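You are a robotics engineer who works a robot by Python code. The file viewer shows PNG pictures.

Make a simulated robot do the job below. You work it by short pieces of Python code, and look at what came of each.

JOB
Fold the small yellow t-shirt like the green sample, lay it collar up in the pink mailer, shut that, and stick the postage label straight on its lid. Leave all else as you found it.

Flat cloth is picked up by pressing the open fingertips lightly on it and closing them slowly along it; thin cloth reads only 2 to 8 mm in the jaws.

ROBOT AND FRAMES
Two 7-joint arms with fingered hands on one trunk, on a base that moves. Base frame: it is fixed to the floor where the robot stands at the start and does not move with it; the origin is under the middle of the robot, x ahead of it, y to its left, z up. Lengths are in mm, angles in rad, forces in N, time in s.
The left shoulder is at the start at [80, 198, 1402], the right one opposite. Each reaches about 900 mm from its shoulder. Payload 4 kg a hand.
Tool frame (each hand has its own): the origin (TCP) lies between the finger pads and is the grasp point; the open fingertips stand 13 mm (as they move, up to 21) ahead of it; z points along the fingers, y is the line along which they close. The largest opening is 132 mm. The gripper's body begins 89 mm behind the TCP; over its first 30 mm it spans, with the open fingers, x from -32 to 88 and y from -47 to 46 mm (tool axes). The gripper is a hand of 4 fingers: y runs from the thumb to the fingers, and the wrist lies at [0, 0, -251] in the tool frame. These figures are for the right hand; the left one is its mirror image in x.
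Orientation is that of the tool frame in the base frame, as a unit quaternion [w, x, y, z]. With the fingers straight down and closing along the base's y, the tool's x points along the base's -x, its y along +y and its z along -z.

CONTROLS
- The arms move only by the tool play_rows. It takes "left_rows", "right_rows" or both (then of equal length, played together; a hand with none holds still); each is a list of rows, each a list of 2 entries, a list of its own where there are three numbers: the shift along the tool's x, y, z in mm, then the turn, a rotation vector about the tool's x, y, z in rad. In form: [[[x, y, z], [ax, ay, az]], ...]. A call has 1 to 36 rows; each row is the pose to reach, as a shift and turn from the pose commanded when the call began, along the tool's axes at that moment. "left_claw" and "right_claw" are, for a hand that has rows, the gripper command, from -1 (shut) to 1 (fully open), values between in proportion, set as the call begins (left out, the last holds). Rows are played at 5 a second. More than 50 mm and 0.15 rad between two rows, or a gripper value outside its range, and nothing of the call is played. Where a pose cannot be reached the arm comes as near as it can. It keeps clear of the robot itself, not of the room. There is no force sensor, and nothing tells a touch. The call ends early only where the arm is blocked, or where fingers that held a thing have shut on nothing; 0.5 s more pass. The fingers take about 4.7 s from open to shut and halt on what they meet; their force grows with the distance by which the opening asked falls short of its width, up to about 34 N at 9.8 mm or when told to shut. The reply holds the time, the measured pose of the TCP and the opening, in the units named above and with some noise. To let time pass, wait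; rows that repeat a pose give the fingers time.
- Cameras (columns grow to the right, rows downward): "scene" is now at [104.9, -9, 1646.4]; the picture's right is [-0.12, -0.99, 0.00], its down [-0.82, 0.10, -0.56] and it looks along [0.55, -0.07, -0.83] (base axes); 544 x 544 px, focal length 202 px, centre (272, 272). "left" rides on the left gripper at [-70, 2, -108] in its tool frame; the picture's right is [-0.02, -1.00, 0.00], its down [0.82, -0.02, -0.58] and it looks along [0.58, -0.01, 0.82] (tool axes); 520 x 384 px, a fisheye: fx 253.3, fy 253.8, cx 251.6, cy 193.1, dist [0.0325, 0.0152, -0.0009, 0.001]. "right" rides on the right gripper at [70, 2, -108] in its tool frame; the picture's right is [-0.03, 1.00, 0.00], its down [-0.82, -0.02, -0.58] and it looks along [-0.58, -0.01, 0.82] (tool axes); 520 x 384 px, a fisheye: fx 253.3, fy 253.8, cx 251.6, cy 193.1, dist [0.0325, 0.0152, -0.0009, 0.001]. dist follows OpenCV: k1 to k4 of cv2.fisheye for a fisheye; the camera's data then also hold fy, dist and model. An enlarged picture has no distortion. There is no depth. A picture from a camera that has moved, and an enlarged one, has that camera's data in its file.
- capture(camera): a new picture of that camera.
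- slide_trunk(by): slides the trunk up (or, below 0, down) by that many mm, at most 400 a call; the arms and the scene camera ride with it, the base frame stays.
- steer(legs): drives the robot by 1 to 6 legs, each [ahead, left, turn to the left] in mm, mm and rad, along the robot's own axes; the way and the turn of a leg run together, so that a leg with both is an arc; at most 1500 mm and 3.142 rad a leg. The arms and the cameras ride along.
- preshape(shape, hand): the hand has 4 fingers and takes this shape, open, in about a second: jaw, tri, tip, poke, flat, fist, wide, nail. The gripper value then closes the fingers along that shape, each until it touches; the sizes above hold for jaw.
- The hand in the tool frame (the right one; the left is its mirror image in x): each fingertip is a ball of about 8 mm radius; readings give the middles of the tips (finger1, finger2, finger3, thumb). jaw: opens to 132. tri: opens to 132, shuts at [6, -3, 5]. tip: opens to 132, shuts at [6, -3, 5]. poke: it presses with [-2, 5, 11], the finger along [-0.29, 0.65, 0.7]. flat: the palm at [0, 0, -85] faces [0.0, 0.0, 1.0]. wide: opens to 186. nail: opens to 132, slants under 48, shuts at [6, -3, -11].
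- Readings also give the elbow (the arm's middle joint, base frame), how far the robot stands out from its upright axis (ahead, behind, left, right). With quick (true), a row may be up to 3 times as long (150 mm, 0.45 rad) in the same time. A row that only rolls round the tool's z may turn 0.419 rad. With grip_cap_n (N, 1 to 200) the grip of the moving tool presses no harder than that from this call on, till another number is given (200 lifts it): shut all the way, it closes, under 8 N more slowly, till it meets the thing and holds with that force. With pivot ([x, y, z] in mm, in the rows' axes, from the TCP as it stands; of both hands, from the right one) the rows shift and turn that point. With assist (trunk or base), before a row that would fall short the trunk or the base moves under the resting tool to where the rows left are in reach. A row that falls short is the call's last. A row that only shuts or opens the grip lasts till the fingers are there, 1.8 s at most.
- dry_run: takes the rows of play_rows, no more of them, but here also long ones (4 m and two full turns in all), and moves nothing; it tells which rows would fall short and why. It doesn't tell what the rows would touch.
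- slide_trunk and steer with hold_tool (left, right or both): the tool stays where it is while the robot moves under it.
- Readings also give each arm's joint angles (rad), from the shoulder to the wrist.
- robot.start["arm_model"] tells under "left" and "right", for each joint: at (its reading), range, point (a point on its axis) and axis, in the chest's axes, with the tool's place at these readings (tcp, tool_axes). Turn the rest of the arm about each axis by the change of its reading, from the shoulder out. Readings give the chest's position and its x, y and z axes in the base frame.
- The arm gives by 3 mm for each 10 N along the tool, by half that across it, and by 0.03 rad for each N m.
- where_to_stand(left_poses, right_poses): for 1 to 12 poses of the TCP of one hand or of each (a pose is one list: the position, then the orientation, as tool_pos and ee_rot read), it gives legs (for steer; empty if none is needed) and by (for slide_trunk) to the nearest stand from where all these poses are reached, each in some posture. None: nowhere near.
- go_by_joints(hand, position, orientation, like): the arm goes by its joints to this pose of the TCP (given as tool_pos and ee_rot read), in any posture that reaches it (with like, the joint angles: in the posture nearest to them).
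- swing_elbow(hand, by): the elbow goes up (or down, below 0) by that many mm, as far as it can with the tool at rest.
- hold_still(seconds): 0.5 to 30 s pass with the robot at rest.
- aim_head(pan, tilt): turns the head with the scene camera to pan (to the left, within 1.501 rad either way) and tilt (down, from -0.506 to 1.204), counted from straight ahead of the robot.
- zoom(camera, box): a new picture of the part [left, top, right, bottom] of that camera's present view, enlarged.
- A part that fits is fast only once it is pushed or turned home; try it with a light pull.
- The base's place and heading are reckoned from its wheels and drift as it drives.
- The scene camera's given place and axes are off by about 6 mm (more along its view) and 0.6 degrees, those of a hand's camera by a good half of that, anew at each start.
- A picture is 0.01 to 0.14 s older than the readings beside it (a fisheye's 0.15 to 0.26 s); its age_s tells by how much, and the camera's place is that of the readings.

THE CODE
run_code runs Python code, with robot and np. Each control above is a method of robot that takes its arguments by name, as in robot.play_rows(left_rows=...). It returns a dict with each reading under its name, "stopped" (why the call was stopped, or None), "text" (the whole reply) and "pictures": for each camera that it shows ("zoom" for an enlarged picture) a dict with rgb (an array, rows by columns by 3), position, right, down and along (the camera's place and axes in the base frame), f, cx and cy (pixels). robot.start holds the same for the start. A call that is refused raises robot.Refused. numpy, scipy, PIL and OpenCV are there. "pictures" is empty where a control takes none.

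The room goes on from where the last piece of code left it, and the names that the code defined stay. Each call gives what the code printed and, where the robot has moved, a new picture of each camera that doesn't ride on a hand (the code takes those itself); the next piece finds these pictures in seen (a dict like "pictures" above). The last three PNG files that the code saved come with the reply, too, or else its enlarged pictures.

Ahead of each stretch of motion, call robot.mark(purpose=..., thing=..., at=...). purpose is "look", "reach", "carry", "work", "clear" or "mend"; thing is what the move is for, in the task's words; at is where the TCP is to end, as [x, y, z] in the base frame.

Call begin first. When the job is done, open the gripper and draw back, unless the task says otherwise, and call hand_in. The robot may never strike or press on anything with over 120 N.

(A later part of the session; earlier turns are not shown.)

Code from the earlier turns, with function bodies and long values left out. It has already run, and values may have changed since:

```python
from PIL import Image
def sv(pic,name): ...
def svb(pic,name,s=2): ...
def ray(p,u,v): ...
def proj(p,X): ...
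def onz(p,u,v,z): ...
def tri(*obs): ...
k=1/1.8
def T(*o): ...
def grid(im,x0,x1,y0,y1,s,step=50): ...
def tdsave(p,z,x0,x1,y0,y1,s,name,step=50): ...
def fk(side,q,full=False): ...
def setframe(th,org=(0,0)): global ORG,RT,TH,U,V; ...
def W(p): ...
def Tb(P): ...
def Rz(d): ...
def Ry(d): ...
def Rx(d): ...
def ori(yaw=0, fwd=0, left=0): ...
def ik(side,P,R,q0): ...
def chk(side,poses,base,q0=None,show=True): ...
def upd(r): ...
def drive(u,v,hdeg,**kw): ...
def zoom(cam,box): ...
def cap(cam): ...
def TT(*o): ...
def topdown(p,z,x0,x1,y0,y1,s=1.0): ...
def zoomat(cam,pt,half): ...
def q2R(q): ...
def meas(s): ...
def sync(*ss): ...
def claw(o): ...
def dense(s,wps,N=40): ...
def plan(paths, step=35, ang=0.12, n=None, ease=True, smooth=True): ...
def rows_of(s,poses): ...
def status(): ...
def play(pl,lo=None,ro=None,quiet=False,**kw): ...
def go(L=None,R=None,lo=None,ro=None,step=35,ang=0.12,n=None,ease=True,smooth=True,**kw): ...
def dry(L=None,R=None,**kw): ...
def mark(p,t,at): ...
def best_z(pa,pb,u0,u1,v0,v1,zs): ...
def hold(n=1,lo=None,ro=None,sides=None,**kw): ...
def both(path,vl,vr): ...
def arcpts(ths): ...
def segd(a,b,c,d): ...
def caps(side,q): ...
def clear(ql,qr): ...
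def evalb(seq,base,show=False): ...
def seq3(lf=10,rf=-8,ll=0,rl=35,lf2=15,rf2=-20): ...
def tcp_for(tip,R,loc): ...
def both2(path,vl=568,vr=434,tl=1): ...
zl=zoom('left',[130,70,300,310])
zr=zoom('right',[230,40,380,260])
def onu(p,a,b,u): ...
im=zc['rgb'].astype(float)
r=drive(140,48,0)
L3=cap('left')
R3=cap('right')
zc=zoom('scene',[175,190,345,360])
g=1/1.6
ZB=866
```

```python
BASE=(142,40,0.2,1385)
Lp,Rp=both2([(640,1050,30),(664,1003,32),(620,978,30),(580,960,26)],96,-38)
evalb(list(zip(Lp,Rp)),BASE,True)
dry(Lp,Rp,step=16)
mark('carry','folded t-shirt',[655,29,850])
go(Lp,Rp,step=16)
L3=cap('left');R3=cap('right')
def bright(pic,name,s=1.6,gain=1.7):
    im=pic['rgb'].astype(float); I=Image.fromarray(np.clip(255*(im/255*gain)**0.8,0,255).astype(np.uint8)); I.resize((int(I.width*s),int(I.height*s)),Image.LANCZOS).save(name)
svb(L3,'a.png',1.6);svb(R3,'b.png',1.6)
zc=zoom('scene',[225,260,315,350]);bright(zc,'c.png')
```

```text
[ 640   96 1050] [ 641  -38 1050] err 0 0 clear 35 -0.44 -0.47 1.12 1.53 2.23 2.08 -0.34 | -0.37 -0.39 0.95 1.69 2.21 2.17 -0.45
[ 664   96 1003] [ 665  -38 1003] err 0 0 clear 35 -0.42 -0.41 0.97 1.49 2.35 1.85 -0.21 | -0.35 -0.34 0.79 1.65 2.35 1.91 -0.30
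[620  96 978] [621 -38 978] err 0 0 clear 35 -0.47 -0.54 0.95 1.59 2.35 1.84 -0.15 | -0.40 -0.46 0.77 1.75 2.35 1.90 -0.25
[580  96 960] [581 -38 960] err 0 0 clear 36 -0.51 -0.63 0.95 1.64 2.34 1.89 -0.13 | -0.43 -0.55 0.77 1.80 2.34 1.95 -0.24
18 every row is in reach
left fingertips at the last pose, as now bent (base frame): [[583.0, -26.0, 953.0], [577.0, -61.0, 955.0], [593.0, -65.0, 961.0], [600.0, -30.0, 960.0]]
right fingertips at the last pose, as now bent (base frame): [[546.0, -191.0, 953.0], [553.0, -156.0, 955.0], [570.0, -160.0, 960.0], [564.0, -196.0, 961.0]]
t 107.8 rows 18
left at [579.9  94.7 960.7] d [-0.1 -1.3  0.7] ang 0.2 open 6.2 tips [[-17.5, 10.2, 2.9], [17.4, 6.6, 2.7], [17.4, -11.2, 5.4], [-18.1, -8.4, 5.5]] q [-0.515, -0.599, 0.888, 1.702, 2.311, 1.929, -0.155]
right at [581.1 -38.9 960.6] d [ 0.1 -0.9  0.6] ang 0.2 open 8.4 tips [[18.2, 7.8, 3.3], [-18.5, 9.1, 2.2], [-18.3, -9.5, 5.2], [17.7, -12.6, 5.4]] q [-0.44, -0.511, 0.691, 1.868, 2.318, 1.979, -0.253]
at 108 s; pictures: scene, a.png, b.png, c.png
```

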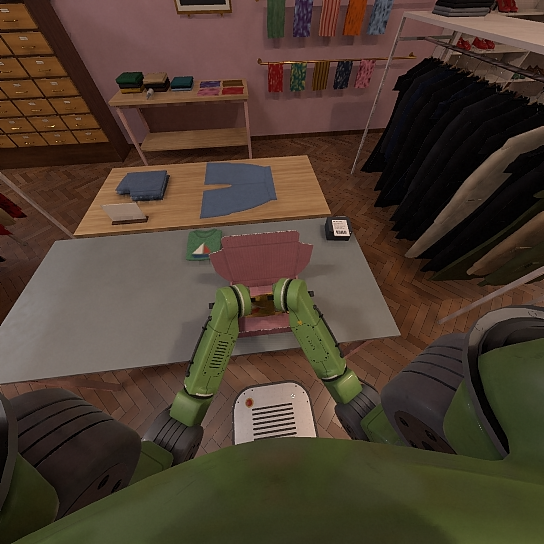

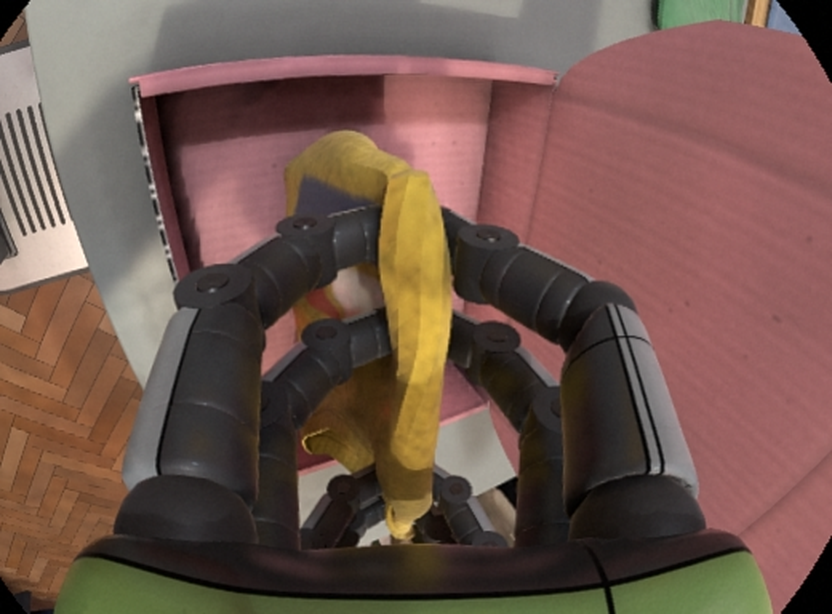

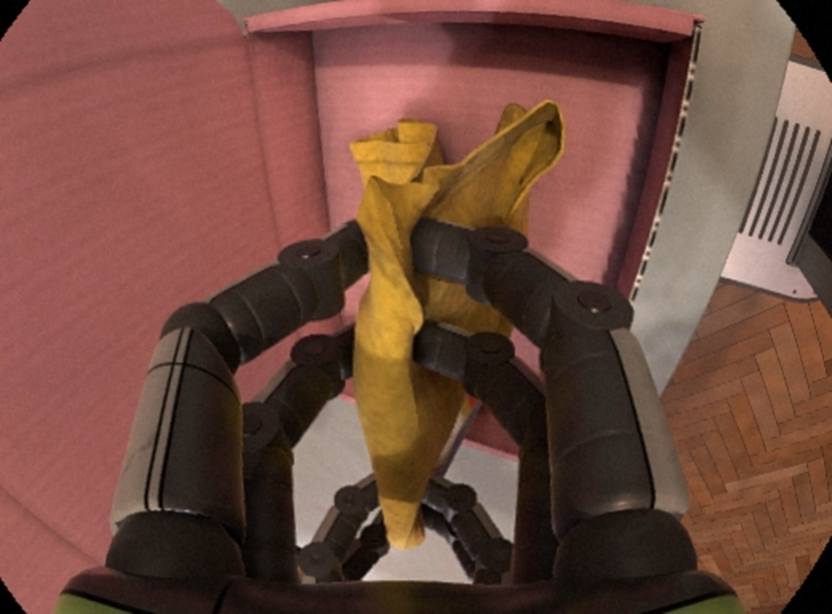

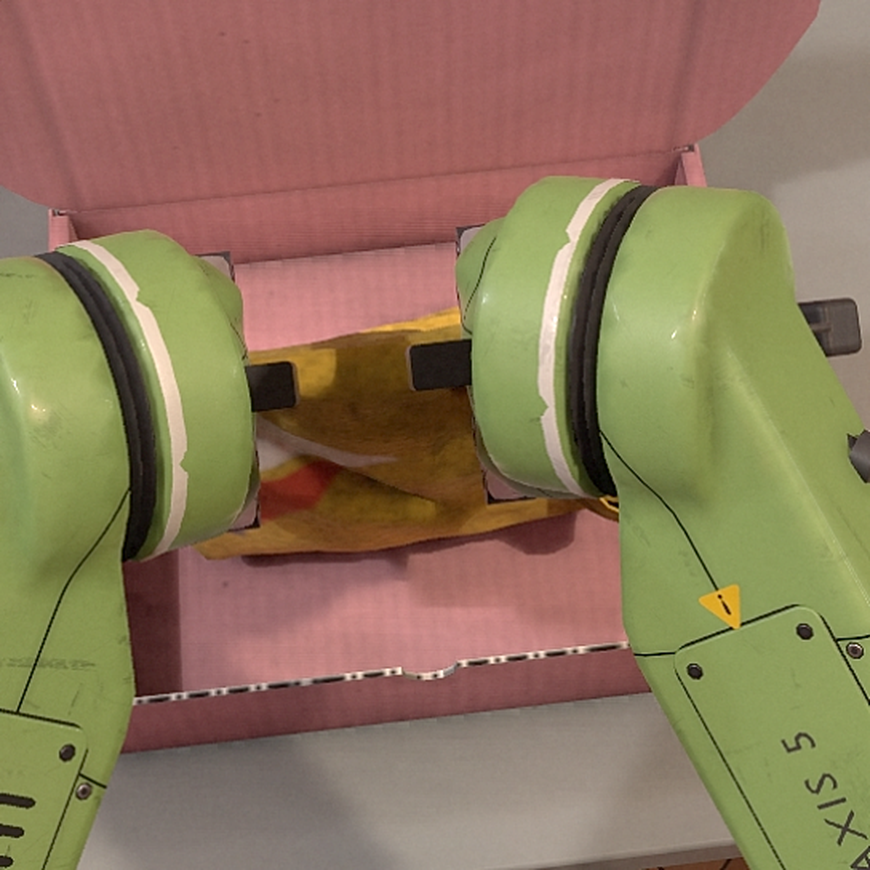

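```python
status()
print('flap corner',Tb(onz(R3,351*g,145*g,808)),Tb(onz(R3,436*g,125*g,808)))
print('fold corner',TT((L3,287*g,178*g),(zc,205*g,558*g)))
print('hem near',[Tb(onz(R3,512*g,104*g,z)) for z in (810,830,850,870)])
zr=zoom('right',[195,40,375,220]);bright(zr,'a.png',1.8)
zl=zoom('left',[150,60,300,230]);bright(zl,'b.png',1.6)
```

```text
left at [579.9  94.7 960.7] d [-0.1 -1.3  0.7] ang 0.2 open 6.2 tips [[-17.5, 10.2, 2.9], [17.4, 6.6, 2.7], [17.4, -11.2, 5.4], [-18.1, -8.4, 5.5]] q [-0.515, -0.599, 0.888, 1.702, 2.311, 1.929, -0.155]
right at [581.1 -38.9 960.6] d [ 0.1 -0.9  0.6] ang 0.2 open 8.4 tips [[18.2, 7.8, 3.3], [-18.5, 9.1, 2.2], [-18.3, -9.5, 5.2], [17.7, -12.6, 5.4]] q [-0.44, -0.511, 0.691, 1.868, 2.318, 1.979, -0.253]
flap corner [696.3 -42.7 808. ] [630.3 -60.7 808. ]
fold corner (array([569.3,  97.8, 831.4]), [0.5, 0.5])
hem near [array([581.7, -78.4, 810. ]), array([577.6, -81. , 830. ]), array([573.5, -83.7, 850. ]), array([569.5, -86.3, 870. ])]
at 108 s; pictures: a.png, b.png
```

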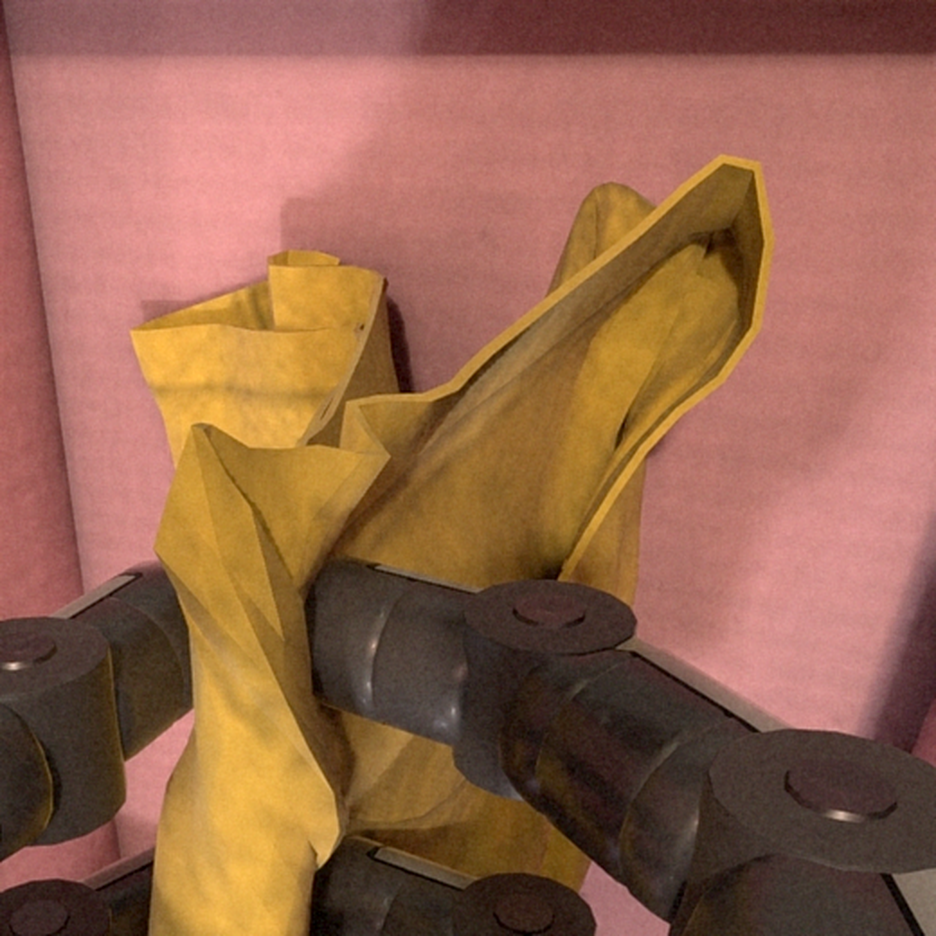

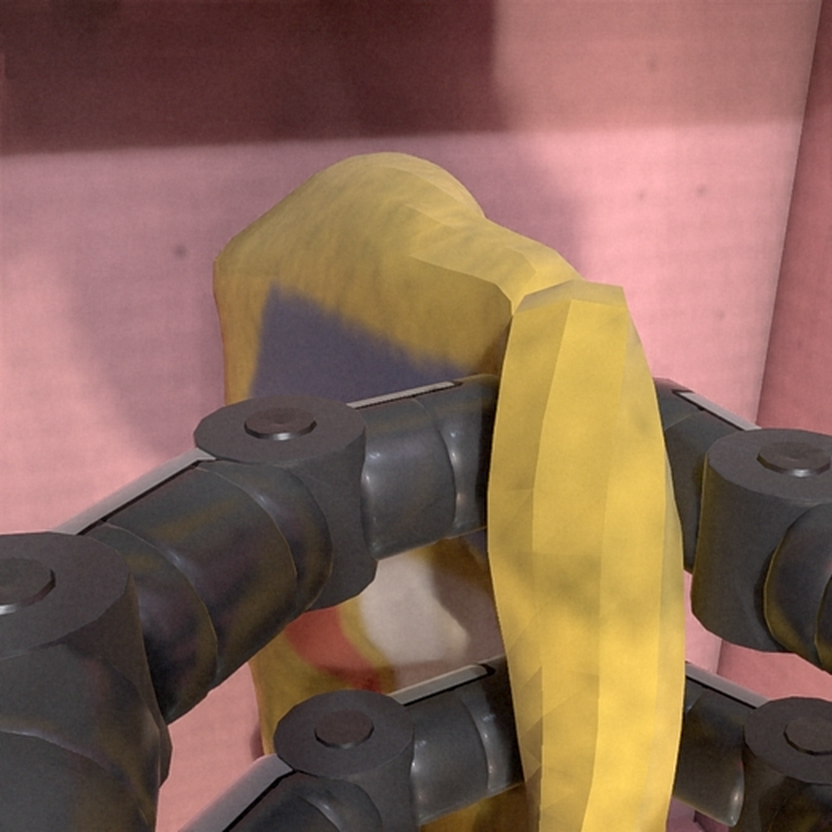

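```python
Lp,Rp=both2([(532,954,24),(532,942,22),(560,920,20),(605,882,20),(648,846,20)],96,-38)
evalb(list(zip(Lp,Rp)),BASE,True)
dry(Lp,Rp,step=14)
go(Lp[:4],Rp[:4],step=14)
L3=cap('left');R3=cap('right')
svb(L3,'a.png',1.6);svb(R3,'b.png',1.6)
zc=zoom('scene',[225,260,315,350]);bright(zc,'c.png')
```

```text
[532  96 954] [533 -38 954] err 0 0 clear 36 -0.59 -0.71 0.88 1.79 2.29 1.96 -0.10 | -0.50 -0.62 0.68 1.96 2.29 2.01 -0.21
[532  96 942] [533 -38 942] err 0 0 clear 36 -0.57 -0.69 0.87 1.76 2.31 1.96 -0.11 | -0.49 -0.60 0.68 1.92 2.31 2.02 -0.22
[560  96 920] [561 -38 920] err 0 0 clear 36 -0.50 -0.57 0.84 1.63 2.37 1.93 -0.15 | -0.42 -0.49 0.64 1.80 2.36 1.99 -0.25
[605  96 882] [606 -38 882] err 0 0 clear 36 -0.44 -0.40 0.73 1.47 2.46 1.78 -0.13 | -0.37 -0.33 0.55 1.63 2.46 1.83 -0.22
[648  96 846] [649 -38 846] err 0 0 clear 36 -0.39 -0.22 0.62 1.29 2.54 1.63 -0.10 | -0.32 -0.17 0.45 1.45 2.54 1.67 -0.18
18 every row is in reach
left fingertips at the last pose, as now bent (base frame): [[648.0, -42.0, 840.0], [643.0, -77.0, 842.0], [660.0, -81.0, 846.0], [666.0, -46.0, 845.0]]
right fingertips at the last pose, as now bent (base frame): [[611.0, -207.0, 840.0], [618.0, -172.0, 842.0], [637.0, -176.0, 845.0], [630.0, -212.0, 845.0]]
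t 111.2 rows 13
left at [604.9  94.6 882.3] d [-0.1 -1.4  0.3] ang 0.2 open 6.2 tips [[-17.5, 10.2, 2.9], [17.4, 6.6, 2.7], [18.5, -11.2, 3.5], [-18.1, -8.4, 5.5]] q [-0.44, -0.414, 0.733, 1.489, 2.45, 1.789, -0.126]
right at [606.4 -38.8 882.2] d [ 0.4 -0.8  0.2] ang 0.3 open 8.4 tips [[17.5, 7.9, 3.7], [-18.5, 9.1, 2.2], [-18.3, -9.5, 5.2], [17.7, -12.6, 5.4]] q [-0.372, -0.346, 0.55, 1.646, 2.461, 1.827, -0.211]
at 112 s; pictures: scene, a.png, b.png, c.png
```

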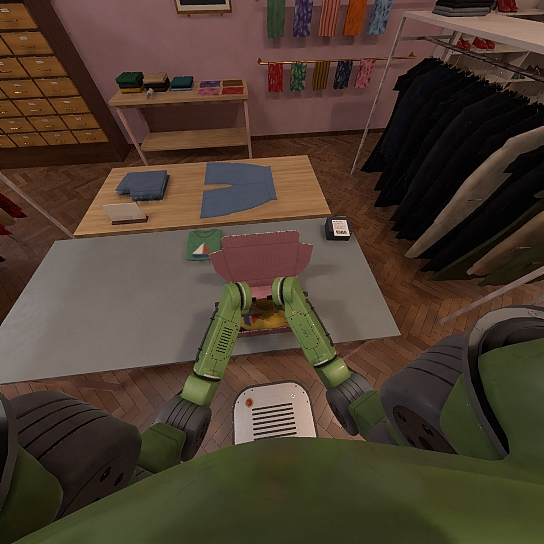

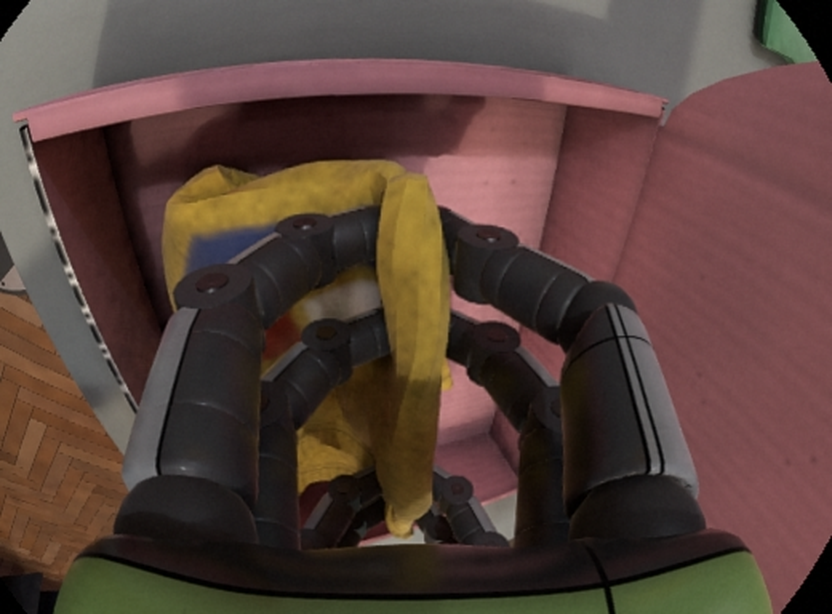

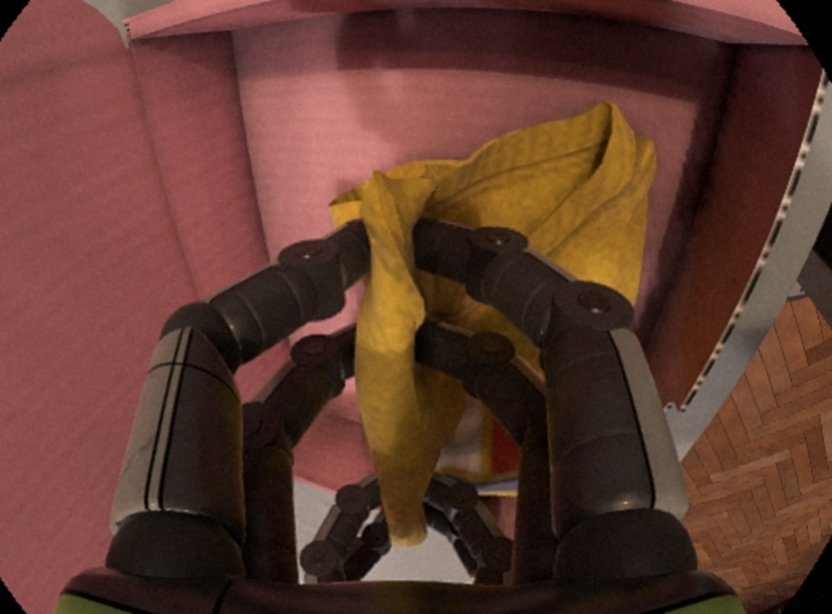

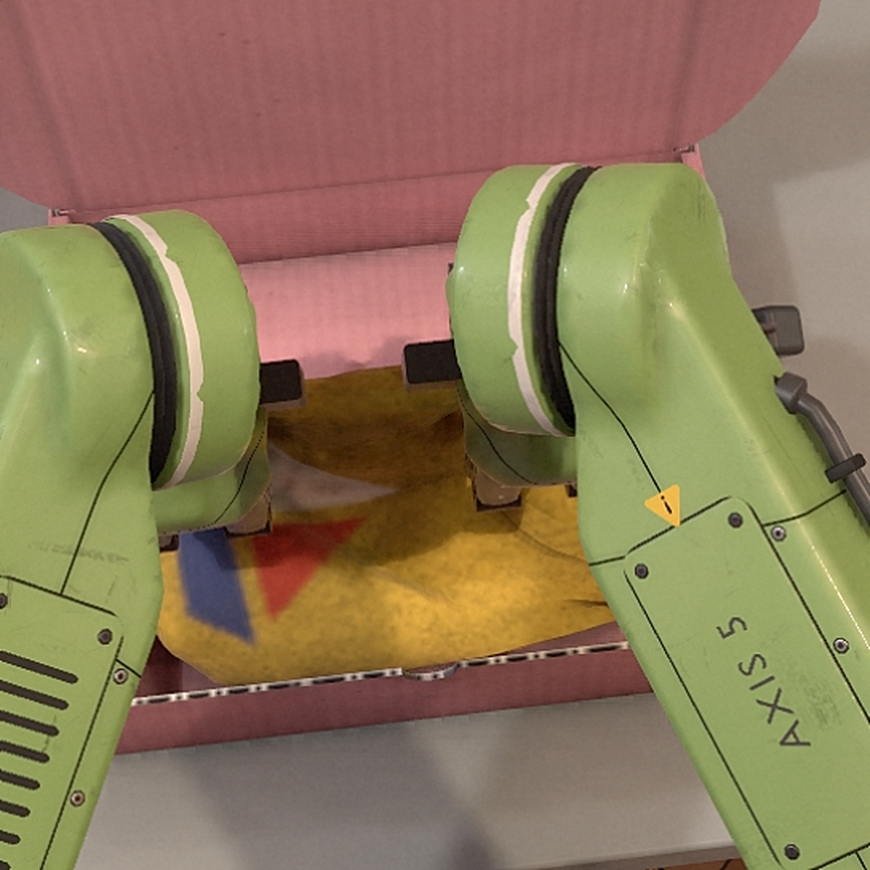

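```python
print('flap tip',Tb(onz(R3,331*g,205*g,812)))
Lp,Rp=both2([(640,858,22),(662,848,24)],96,-38)
go(Lp,Rp,step=12)
L3=cap('left');R3=cap('right')
svb(L3,'a.png',1.6);svb(R3,'b.png',1.6)
zc=zoom('scene',[225,260,315,350]);bright(zc,'c.png')
```

```text
flap tip [670.6 -34.9 812. ]
t 113.7 rows 7
left at [661.5  94.9 848.4] d [-0.5 -1.1  0.4] ang 0.4 open 6.2 tips [[-17.5, 10.2, 2.9], [17.4, 6.6, 2.7], [18.3, -10.7, 4.0], [-18.1, -8.4, 5.5]] q [-0.389, -0.237, 0.602, 1.33, 2.541, 1.55, -0.056]
right at [662.7 -38.9 848.9] d [-0.3 -0.9  0.9] ang 0.0 open 8.4 tips [[18.1, 8.3, 3.6], [-18.5, 9.1, 2.2], [-18.3, -9.5, 5.2], [17.7, -12.6, 5.4]] q [-0.333, -0.18, 0.436, 1.475, 2.55, 1.585, -0.126]
at 114 s; pictures: scene, a.png, b.png, c.png
```

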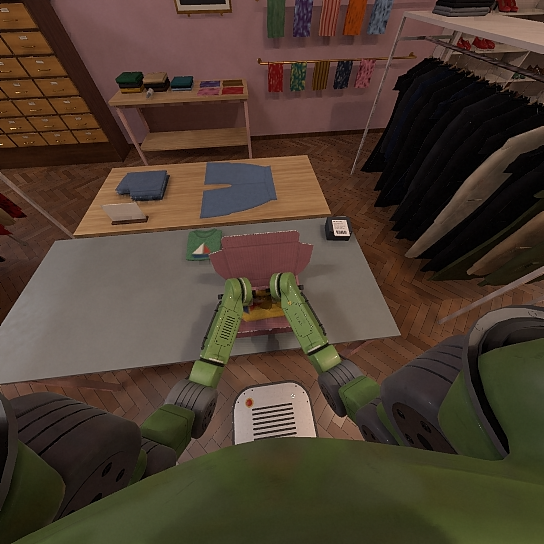

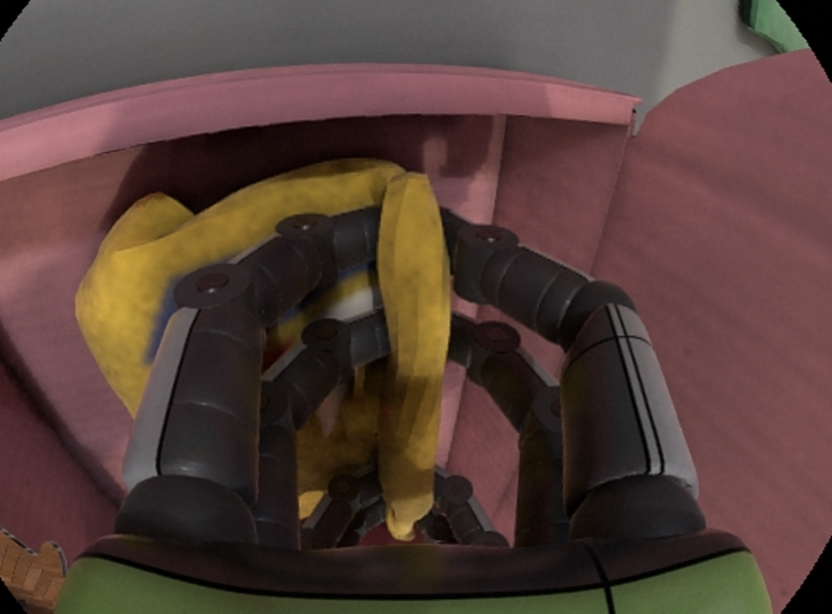

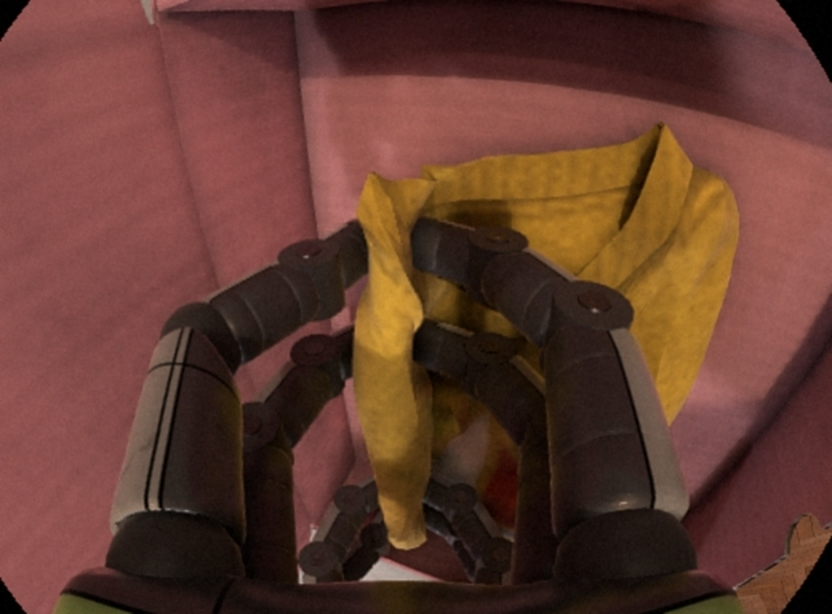

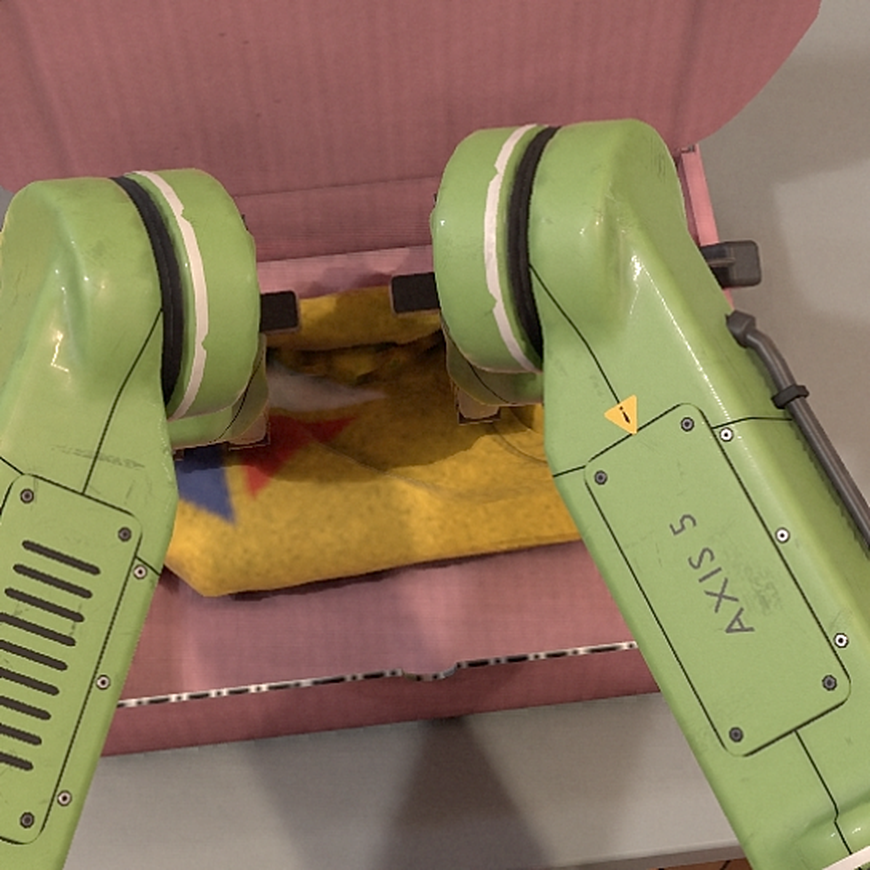

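```python
print('near edge',Tb(onz(zc,400*g,566*g,822)),Tb(onz(zc,210*g,596*g,822)),Tb(onz(zc,580*g,538*g,822)))
mark('clear','folded t-shirt',[660,29,846])
Lp,Rp=both2([(656,843,17)],96,-38)
go(Lp,Rp,lo=30,ro=30,n=6,ease=False)
L3=cap('left');R3=cap('right')
svb(L3,'a.png',1.6);svb(R3,'b.png',1.6)
zc=zoom('scene',[225,260,315,350]);bright(zc,'c.png')
```

```text
near edge [559.2  15.5 822. ] [555.7  97.5 822. ] [562.4 -63.6 822. ]
t 116.1 rows 6
left at [656.3  94.9 843.4] d [ 0.3 -1.1  0.4] ang 0.3 open 18.4 tips [[-17.9, 7.8, 1.7], [17.7, 9.2, 2.2], [17.6, -10.4, 2.6], [-17.3, -12.3, 2.9]] q [-0.368, -0.178, 0.621, 1.251, 2.534, 1.688, -0.136]
right at [657.1 -38.9 843.2] d [ 0.1 -0.9  0.2] ang 0.2 open 21.9 tips [[18.7, 12.4, 2.6], [-18.4, 12.9, 2.3], [-17.8, -12.2, 3.3], [18.5, -16.2, 3.3]] q [-0.314, -0.124, 0.457, 1.398, 2.531, 1.731, -0.213]
at 117 s; pictures: scene, a.png, b.png, c.png
```

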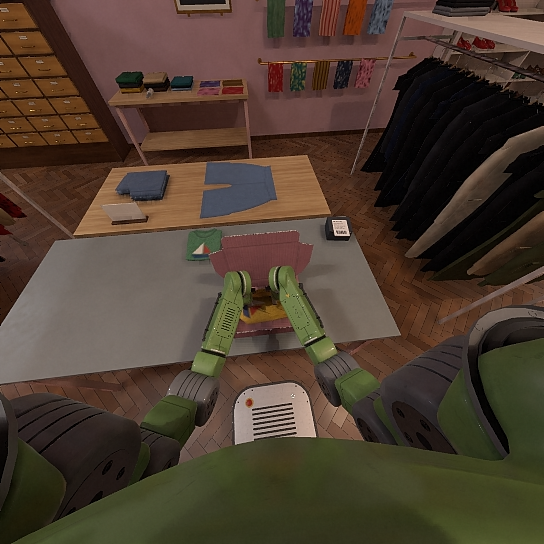

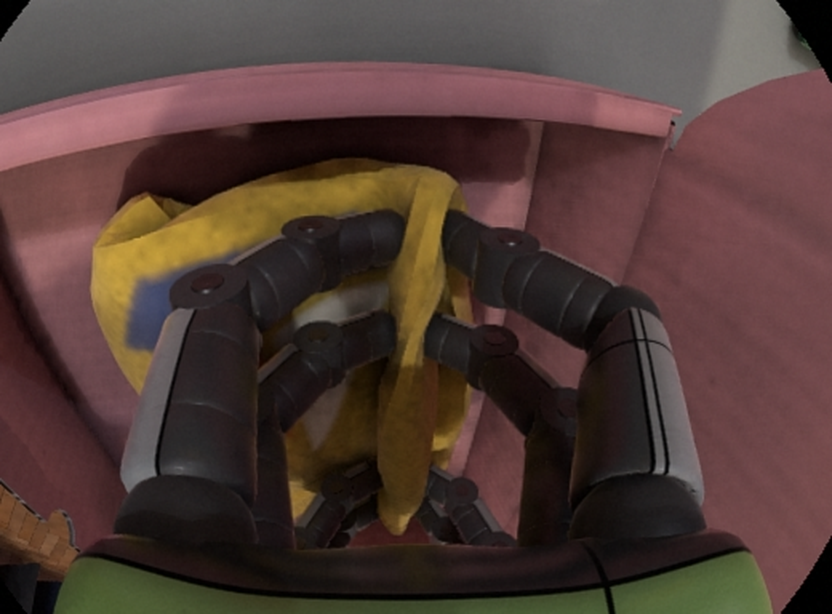

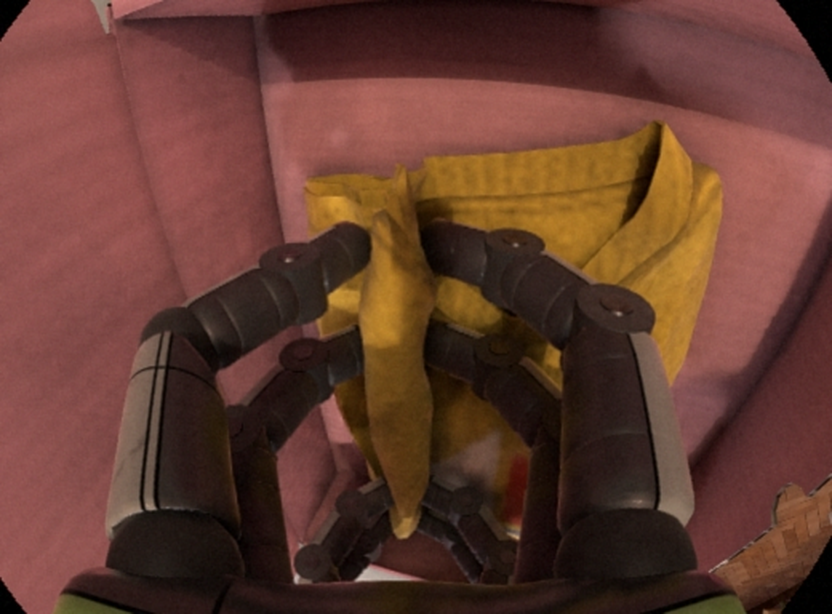

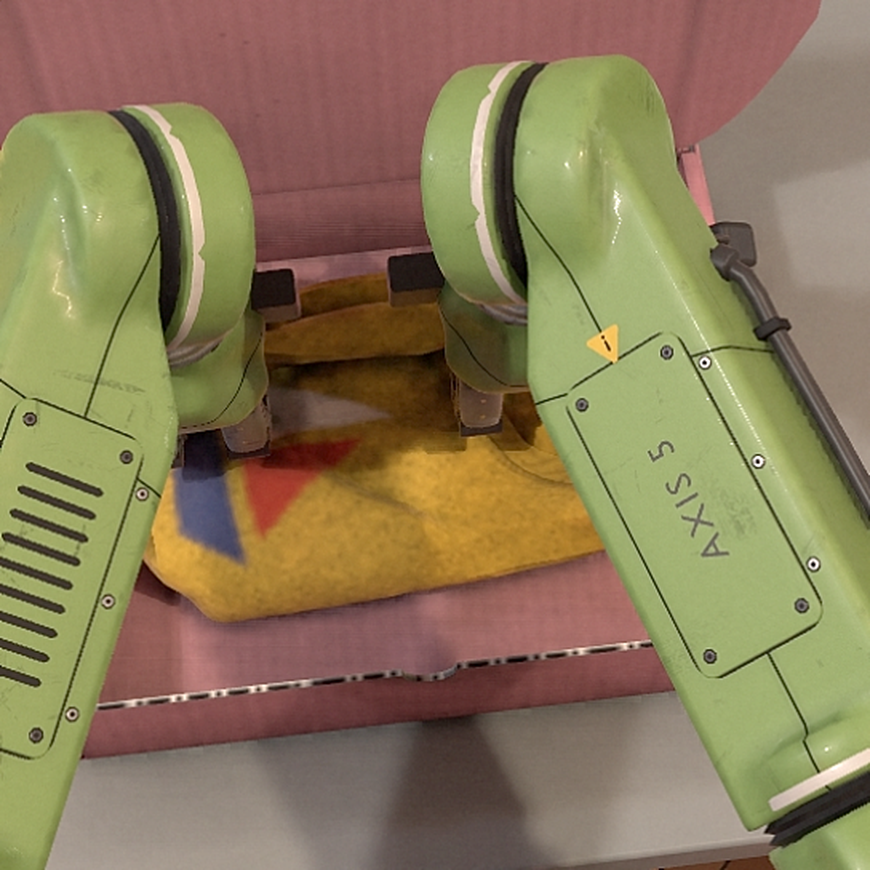

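```python
Lp,Rp=both2([(660,850,20),(672,864,28),(686,876,36)],96,-38)
go(Lp,Rp,step=8,ang=0.07)
L3=cap('left');R3=cap('right')
svb(L3,'a.png',1.6);svb(R3,'b.png',1.6)
zc=zoom('scene',[225,260,315,350]);bright(zc,'c.png')
```

```text
t 118.5 rows 7
left at [686.2  94.5 876.8] d [ 0.2 -1.5  0.8] ang 0.2 open 11.9 tips [[-17.7, 11.4, 4.6], [17.8, 12.3, 5.1], [17.6, -12.3, 4.8], [-17.8, -14.2, 4.6]] q [-0.415, -0.286, 0.571, 1.429, 2.515, 1.332, 0.086]
right at [686.8 -39.  876.3] d [-0.2 -1.   0.3] ang 0.4 open 18.1 tips [[18.2, 16.8, 5.3], [-18.4, 16.3, 5.2], [-18.4, -16.2, 4.8], [18.2, -16.1, 4.6]] q [-0.354, -0.232, 0.41, 1.567, 2.55, 1.351, 0.009]
at 119 s; pictures: scene, a.png, b.png, c.png
```

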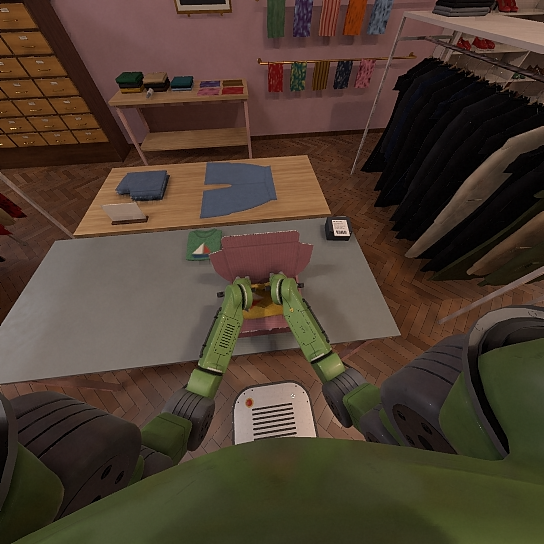

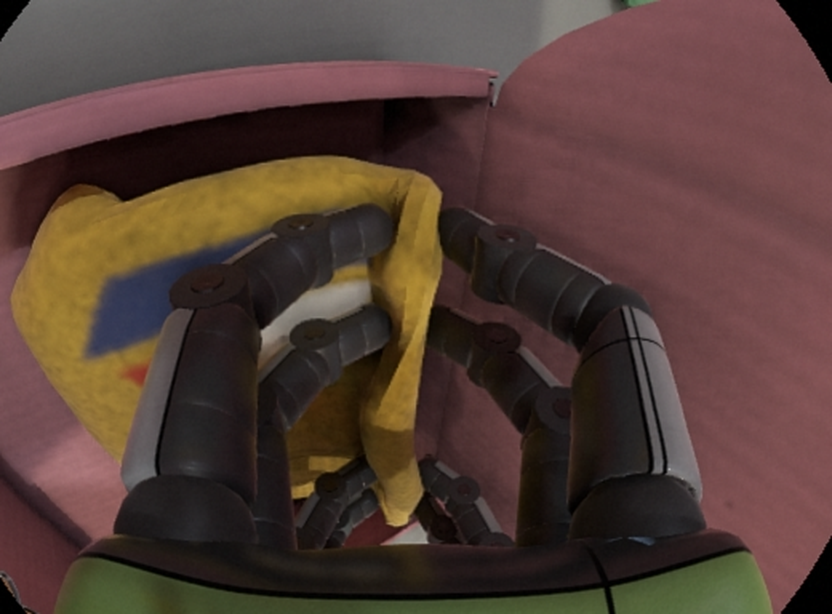

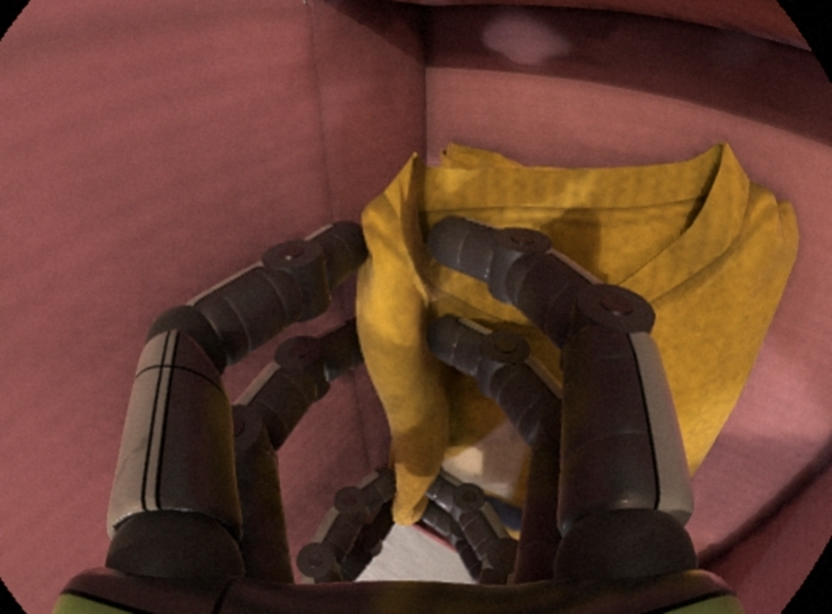

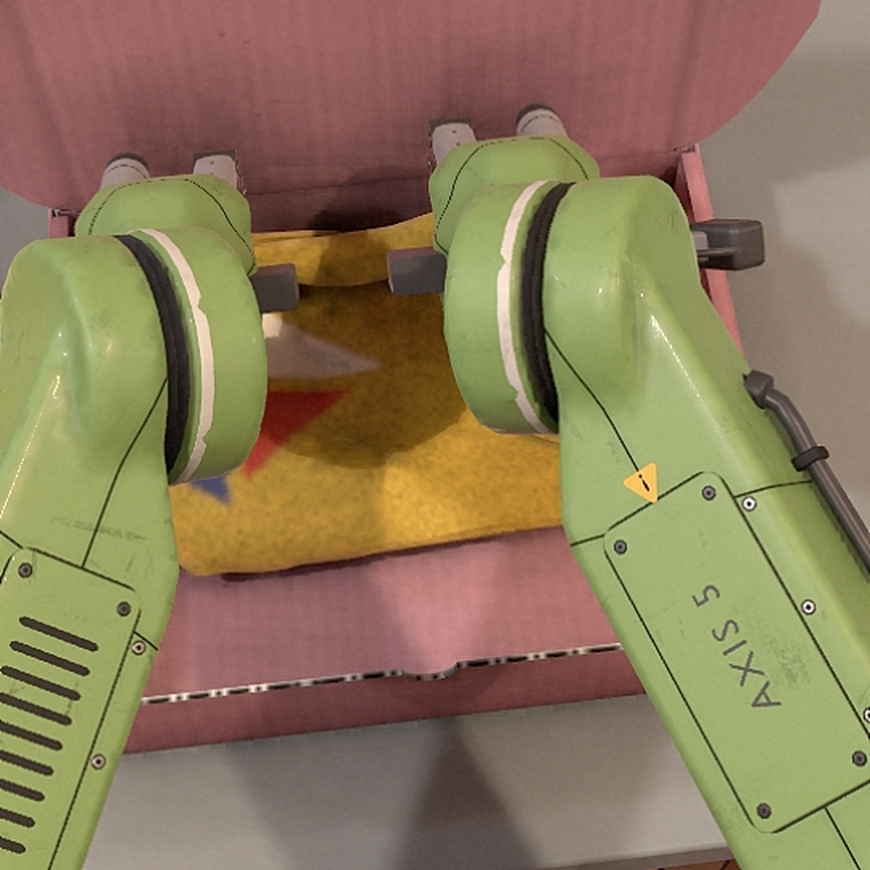

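```python
print('near edge',Tb(onz(zc,400*g,548*g,825)))
mark('mend','folded t-shirt',[668,29,846])
Lp,Rp=both2([(674,858,30),(667,845,26)],96,-38)
go(Lp,Rp,step=9)
mark('clear','folded t-shirt',[664,29,850])
Lp,Rp=both2([(664,850,26)],96,-38)
go(Lp,Rp,lo=44,ro=44,n=8,ease=False)
L3=cap('left');R3=cap('right')
svb(L3,'a.png',1.6);svb(R3,'b.png',1.6)
zc=zoom('scene',[225,260,315,350]);bright(zc,'c.png')
```

```text
near edge [566.1  14.7 825. ]
t 120.3 rows 5
left at [666.9  94.5 845.7] d [-0.1 -1.5  0.7] ang 0.4 open 11.9 tips [[-17.7, 11.4, 4.6], [17.8, 12.3, 5.1], [17.6, -12.3, 4.8], [-17.8, -14.2, 4.6]] q [-0.398, -0.234, 0.578, 1.333, 2.538, 1.492, -0.01]
right at [667.6 -39.2 845.9] d [-0.4 -1.2  0.9] ang 0.2 open 18.1 tips [[17.6, 15.6, 5.3], [-18.4, 16.3, 5.2], [-18.4, -16.2, 4.8], [18.2, -16.1, 4.6]] q [-0.339, -0.182, 0.421, 1.477, 2.555, 1.522, -0.087]
t 123.0 rows 8
left at [664.6  95.1 851. ] d [ 0.6 -0.9  1. ] ang 0.4 open 43.2 tips [[-17.8, 29.8, 4.3], [17.4, 29.8, 6.1], [18.1, -30.1, 4.5], [-18.3, -29.6, 4.7]] q [-0.4, -0.248, 0.592, 1.351, 2.531, 1.51, -0.019]
right at [665.4 -39.5 850.5] d [ 0.4 -1.5  0.5] ang 0.2 open 45.6 tips [[18.4, 29.9, 4.9], [-17.6, 29.9, 5.5], [-18.1, -29.8, 4.5], [17.8, -30.4, 5.2]] q [-0.34, -0.194, 0.429, 1.491, 2.548, 1.539, -0.094]
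at 123 s; pictures: scene, a.png, b.png, c.png
```

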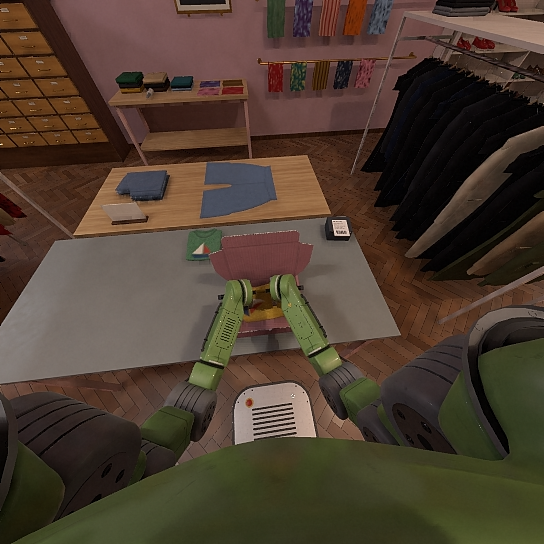

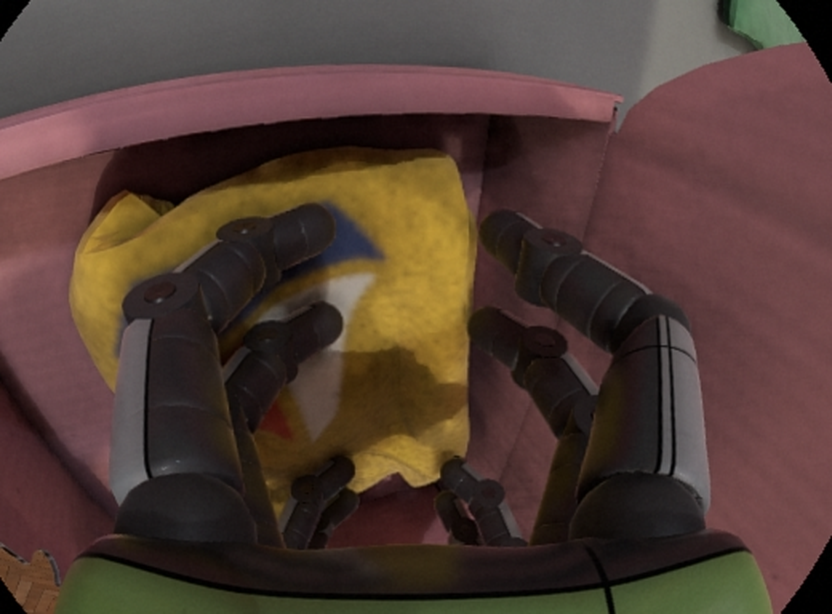

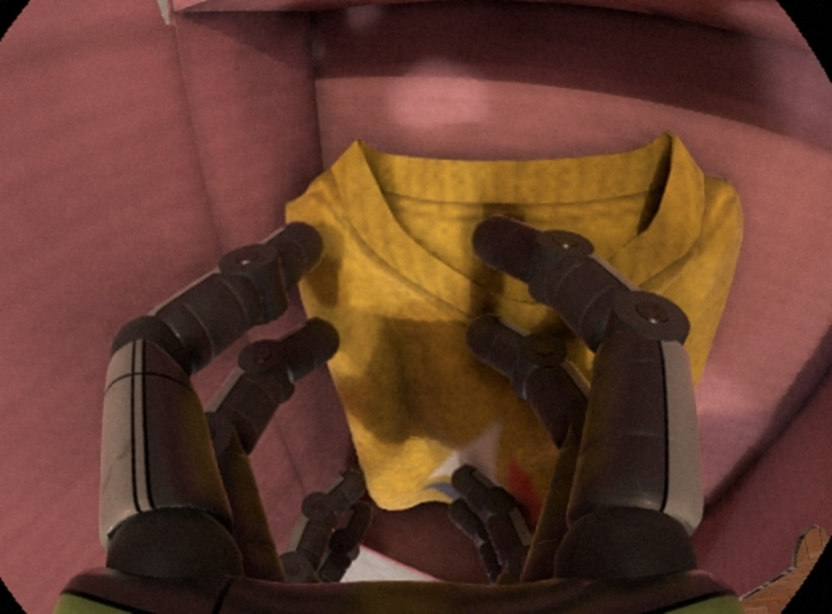

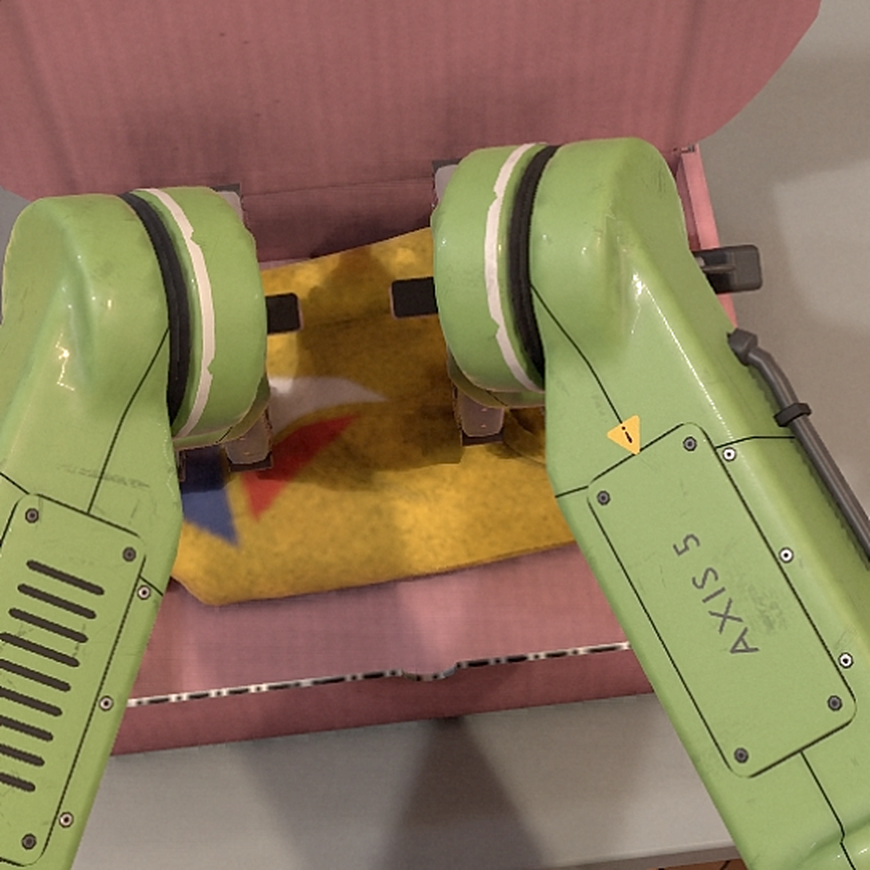

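```python
mark('clear','folded t-shirt',[620,250,980])
Lp=[((652,96,900),ori(90,28,-1)),((630,150,950),ori(90,30,-5)),((620,250,980),ori(90,35,-10))]
Rp=[((653,-38,900),ori(90,28,1)),((630,-105,950),ori(90,30,5)),((620,-222,980),ori(90,35,10))]
dry(Lp,Rp,step=28)
go(Lp,Rp,step=28)
L3=cap('left');R3=cap('right')
zc=zoom('scene',[222,255,317,350]);bright(zc,'a.png',1.8,1.4)
tdsave(zc,825,470,760,-160,200,2.6,'b.png',20)
svb(L3,'c.png',1.6)
```

```text
11 every row is in reach
left fingertips at the last pose, as now bent (base frame): [[643.0, 114.0, 957.0], [635.0, 79.0, 962.0], [684.0, 74.0, 997.0], [692.0, 108.0, 991.0]]
right fingertips at the last pose, as now bent (base frame): [[525.0, -372.0, 956.0], [534.0, -337.0, 962.0], [580.0, -355.0, 996.0], [571.0, -389.0, 990.0]]
t 125.7 rows 11
left at [620.1 248.5 980.8] d [ 0.1 -1.5  0.8] ang 0.2 open 43.2 tips [[-17.8, 29.8, 4.3], [17.4, 29.8, 6.1], [18.1, -30.1, 4.5], [-18.3, -29.6, 4.7]] q [0.19, -0.602, 0.754, 1.876, 2.862, 1.738, -0.632]
right at [ 619.2 -223.9  980.3] d [-0.8 -1.9  0.3] ang 0.4 open 45.6 tips [[18.4, 29.9, 4.9], [-17.6, 29.9, 5.5], [-18.1, -29.8, 4.5], [17.8, -30.4, 5.2]] q [0.38, -0.421, 0.538, 1.972, 2.883, 1.892, -0.838]
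at 126 s; pictures: scene, a.png, b.png, c.png
```

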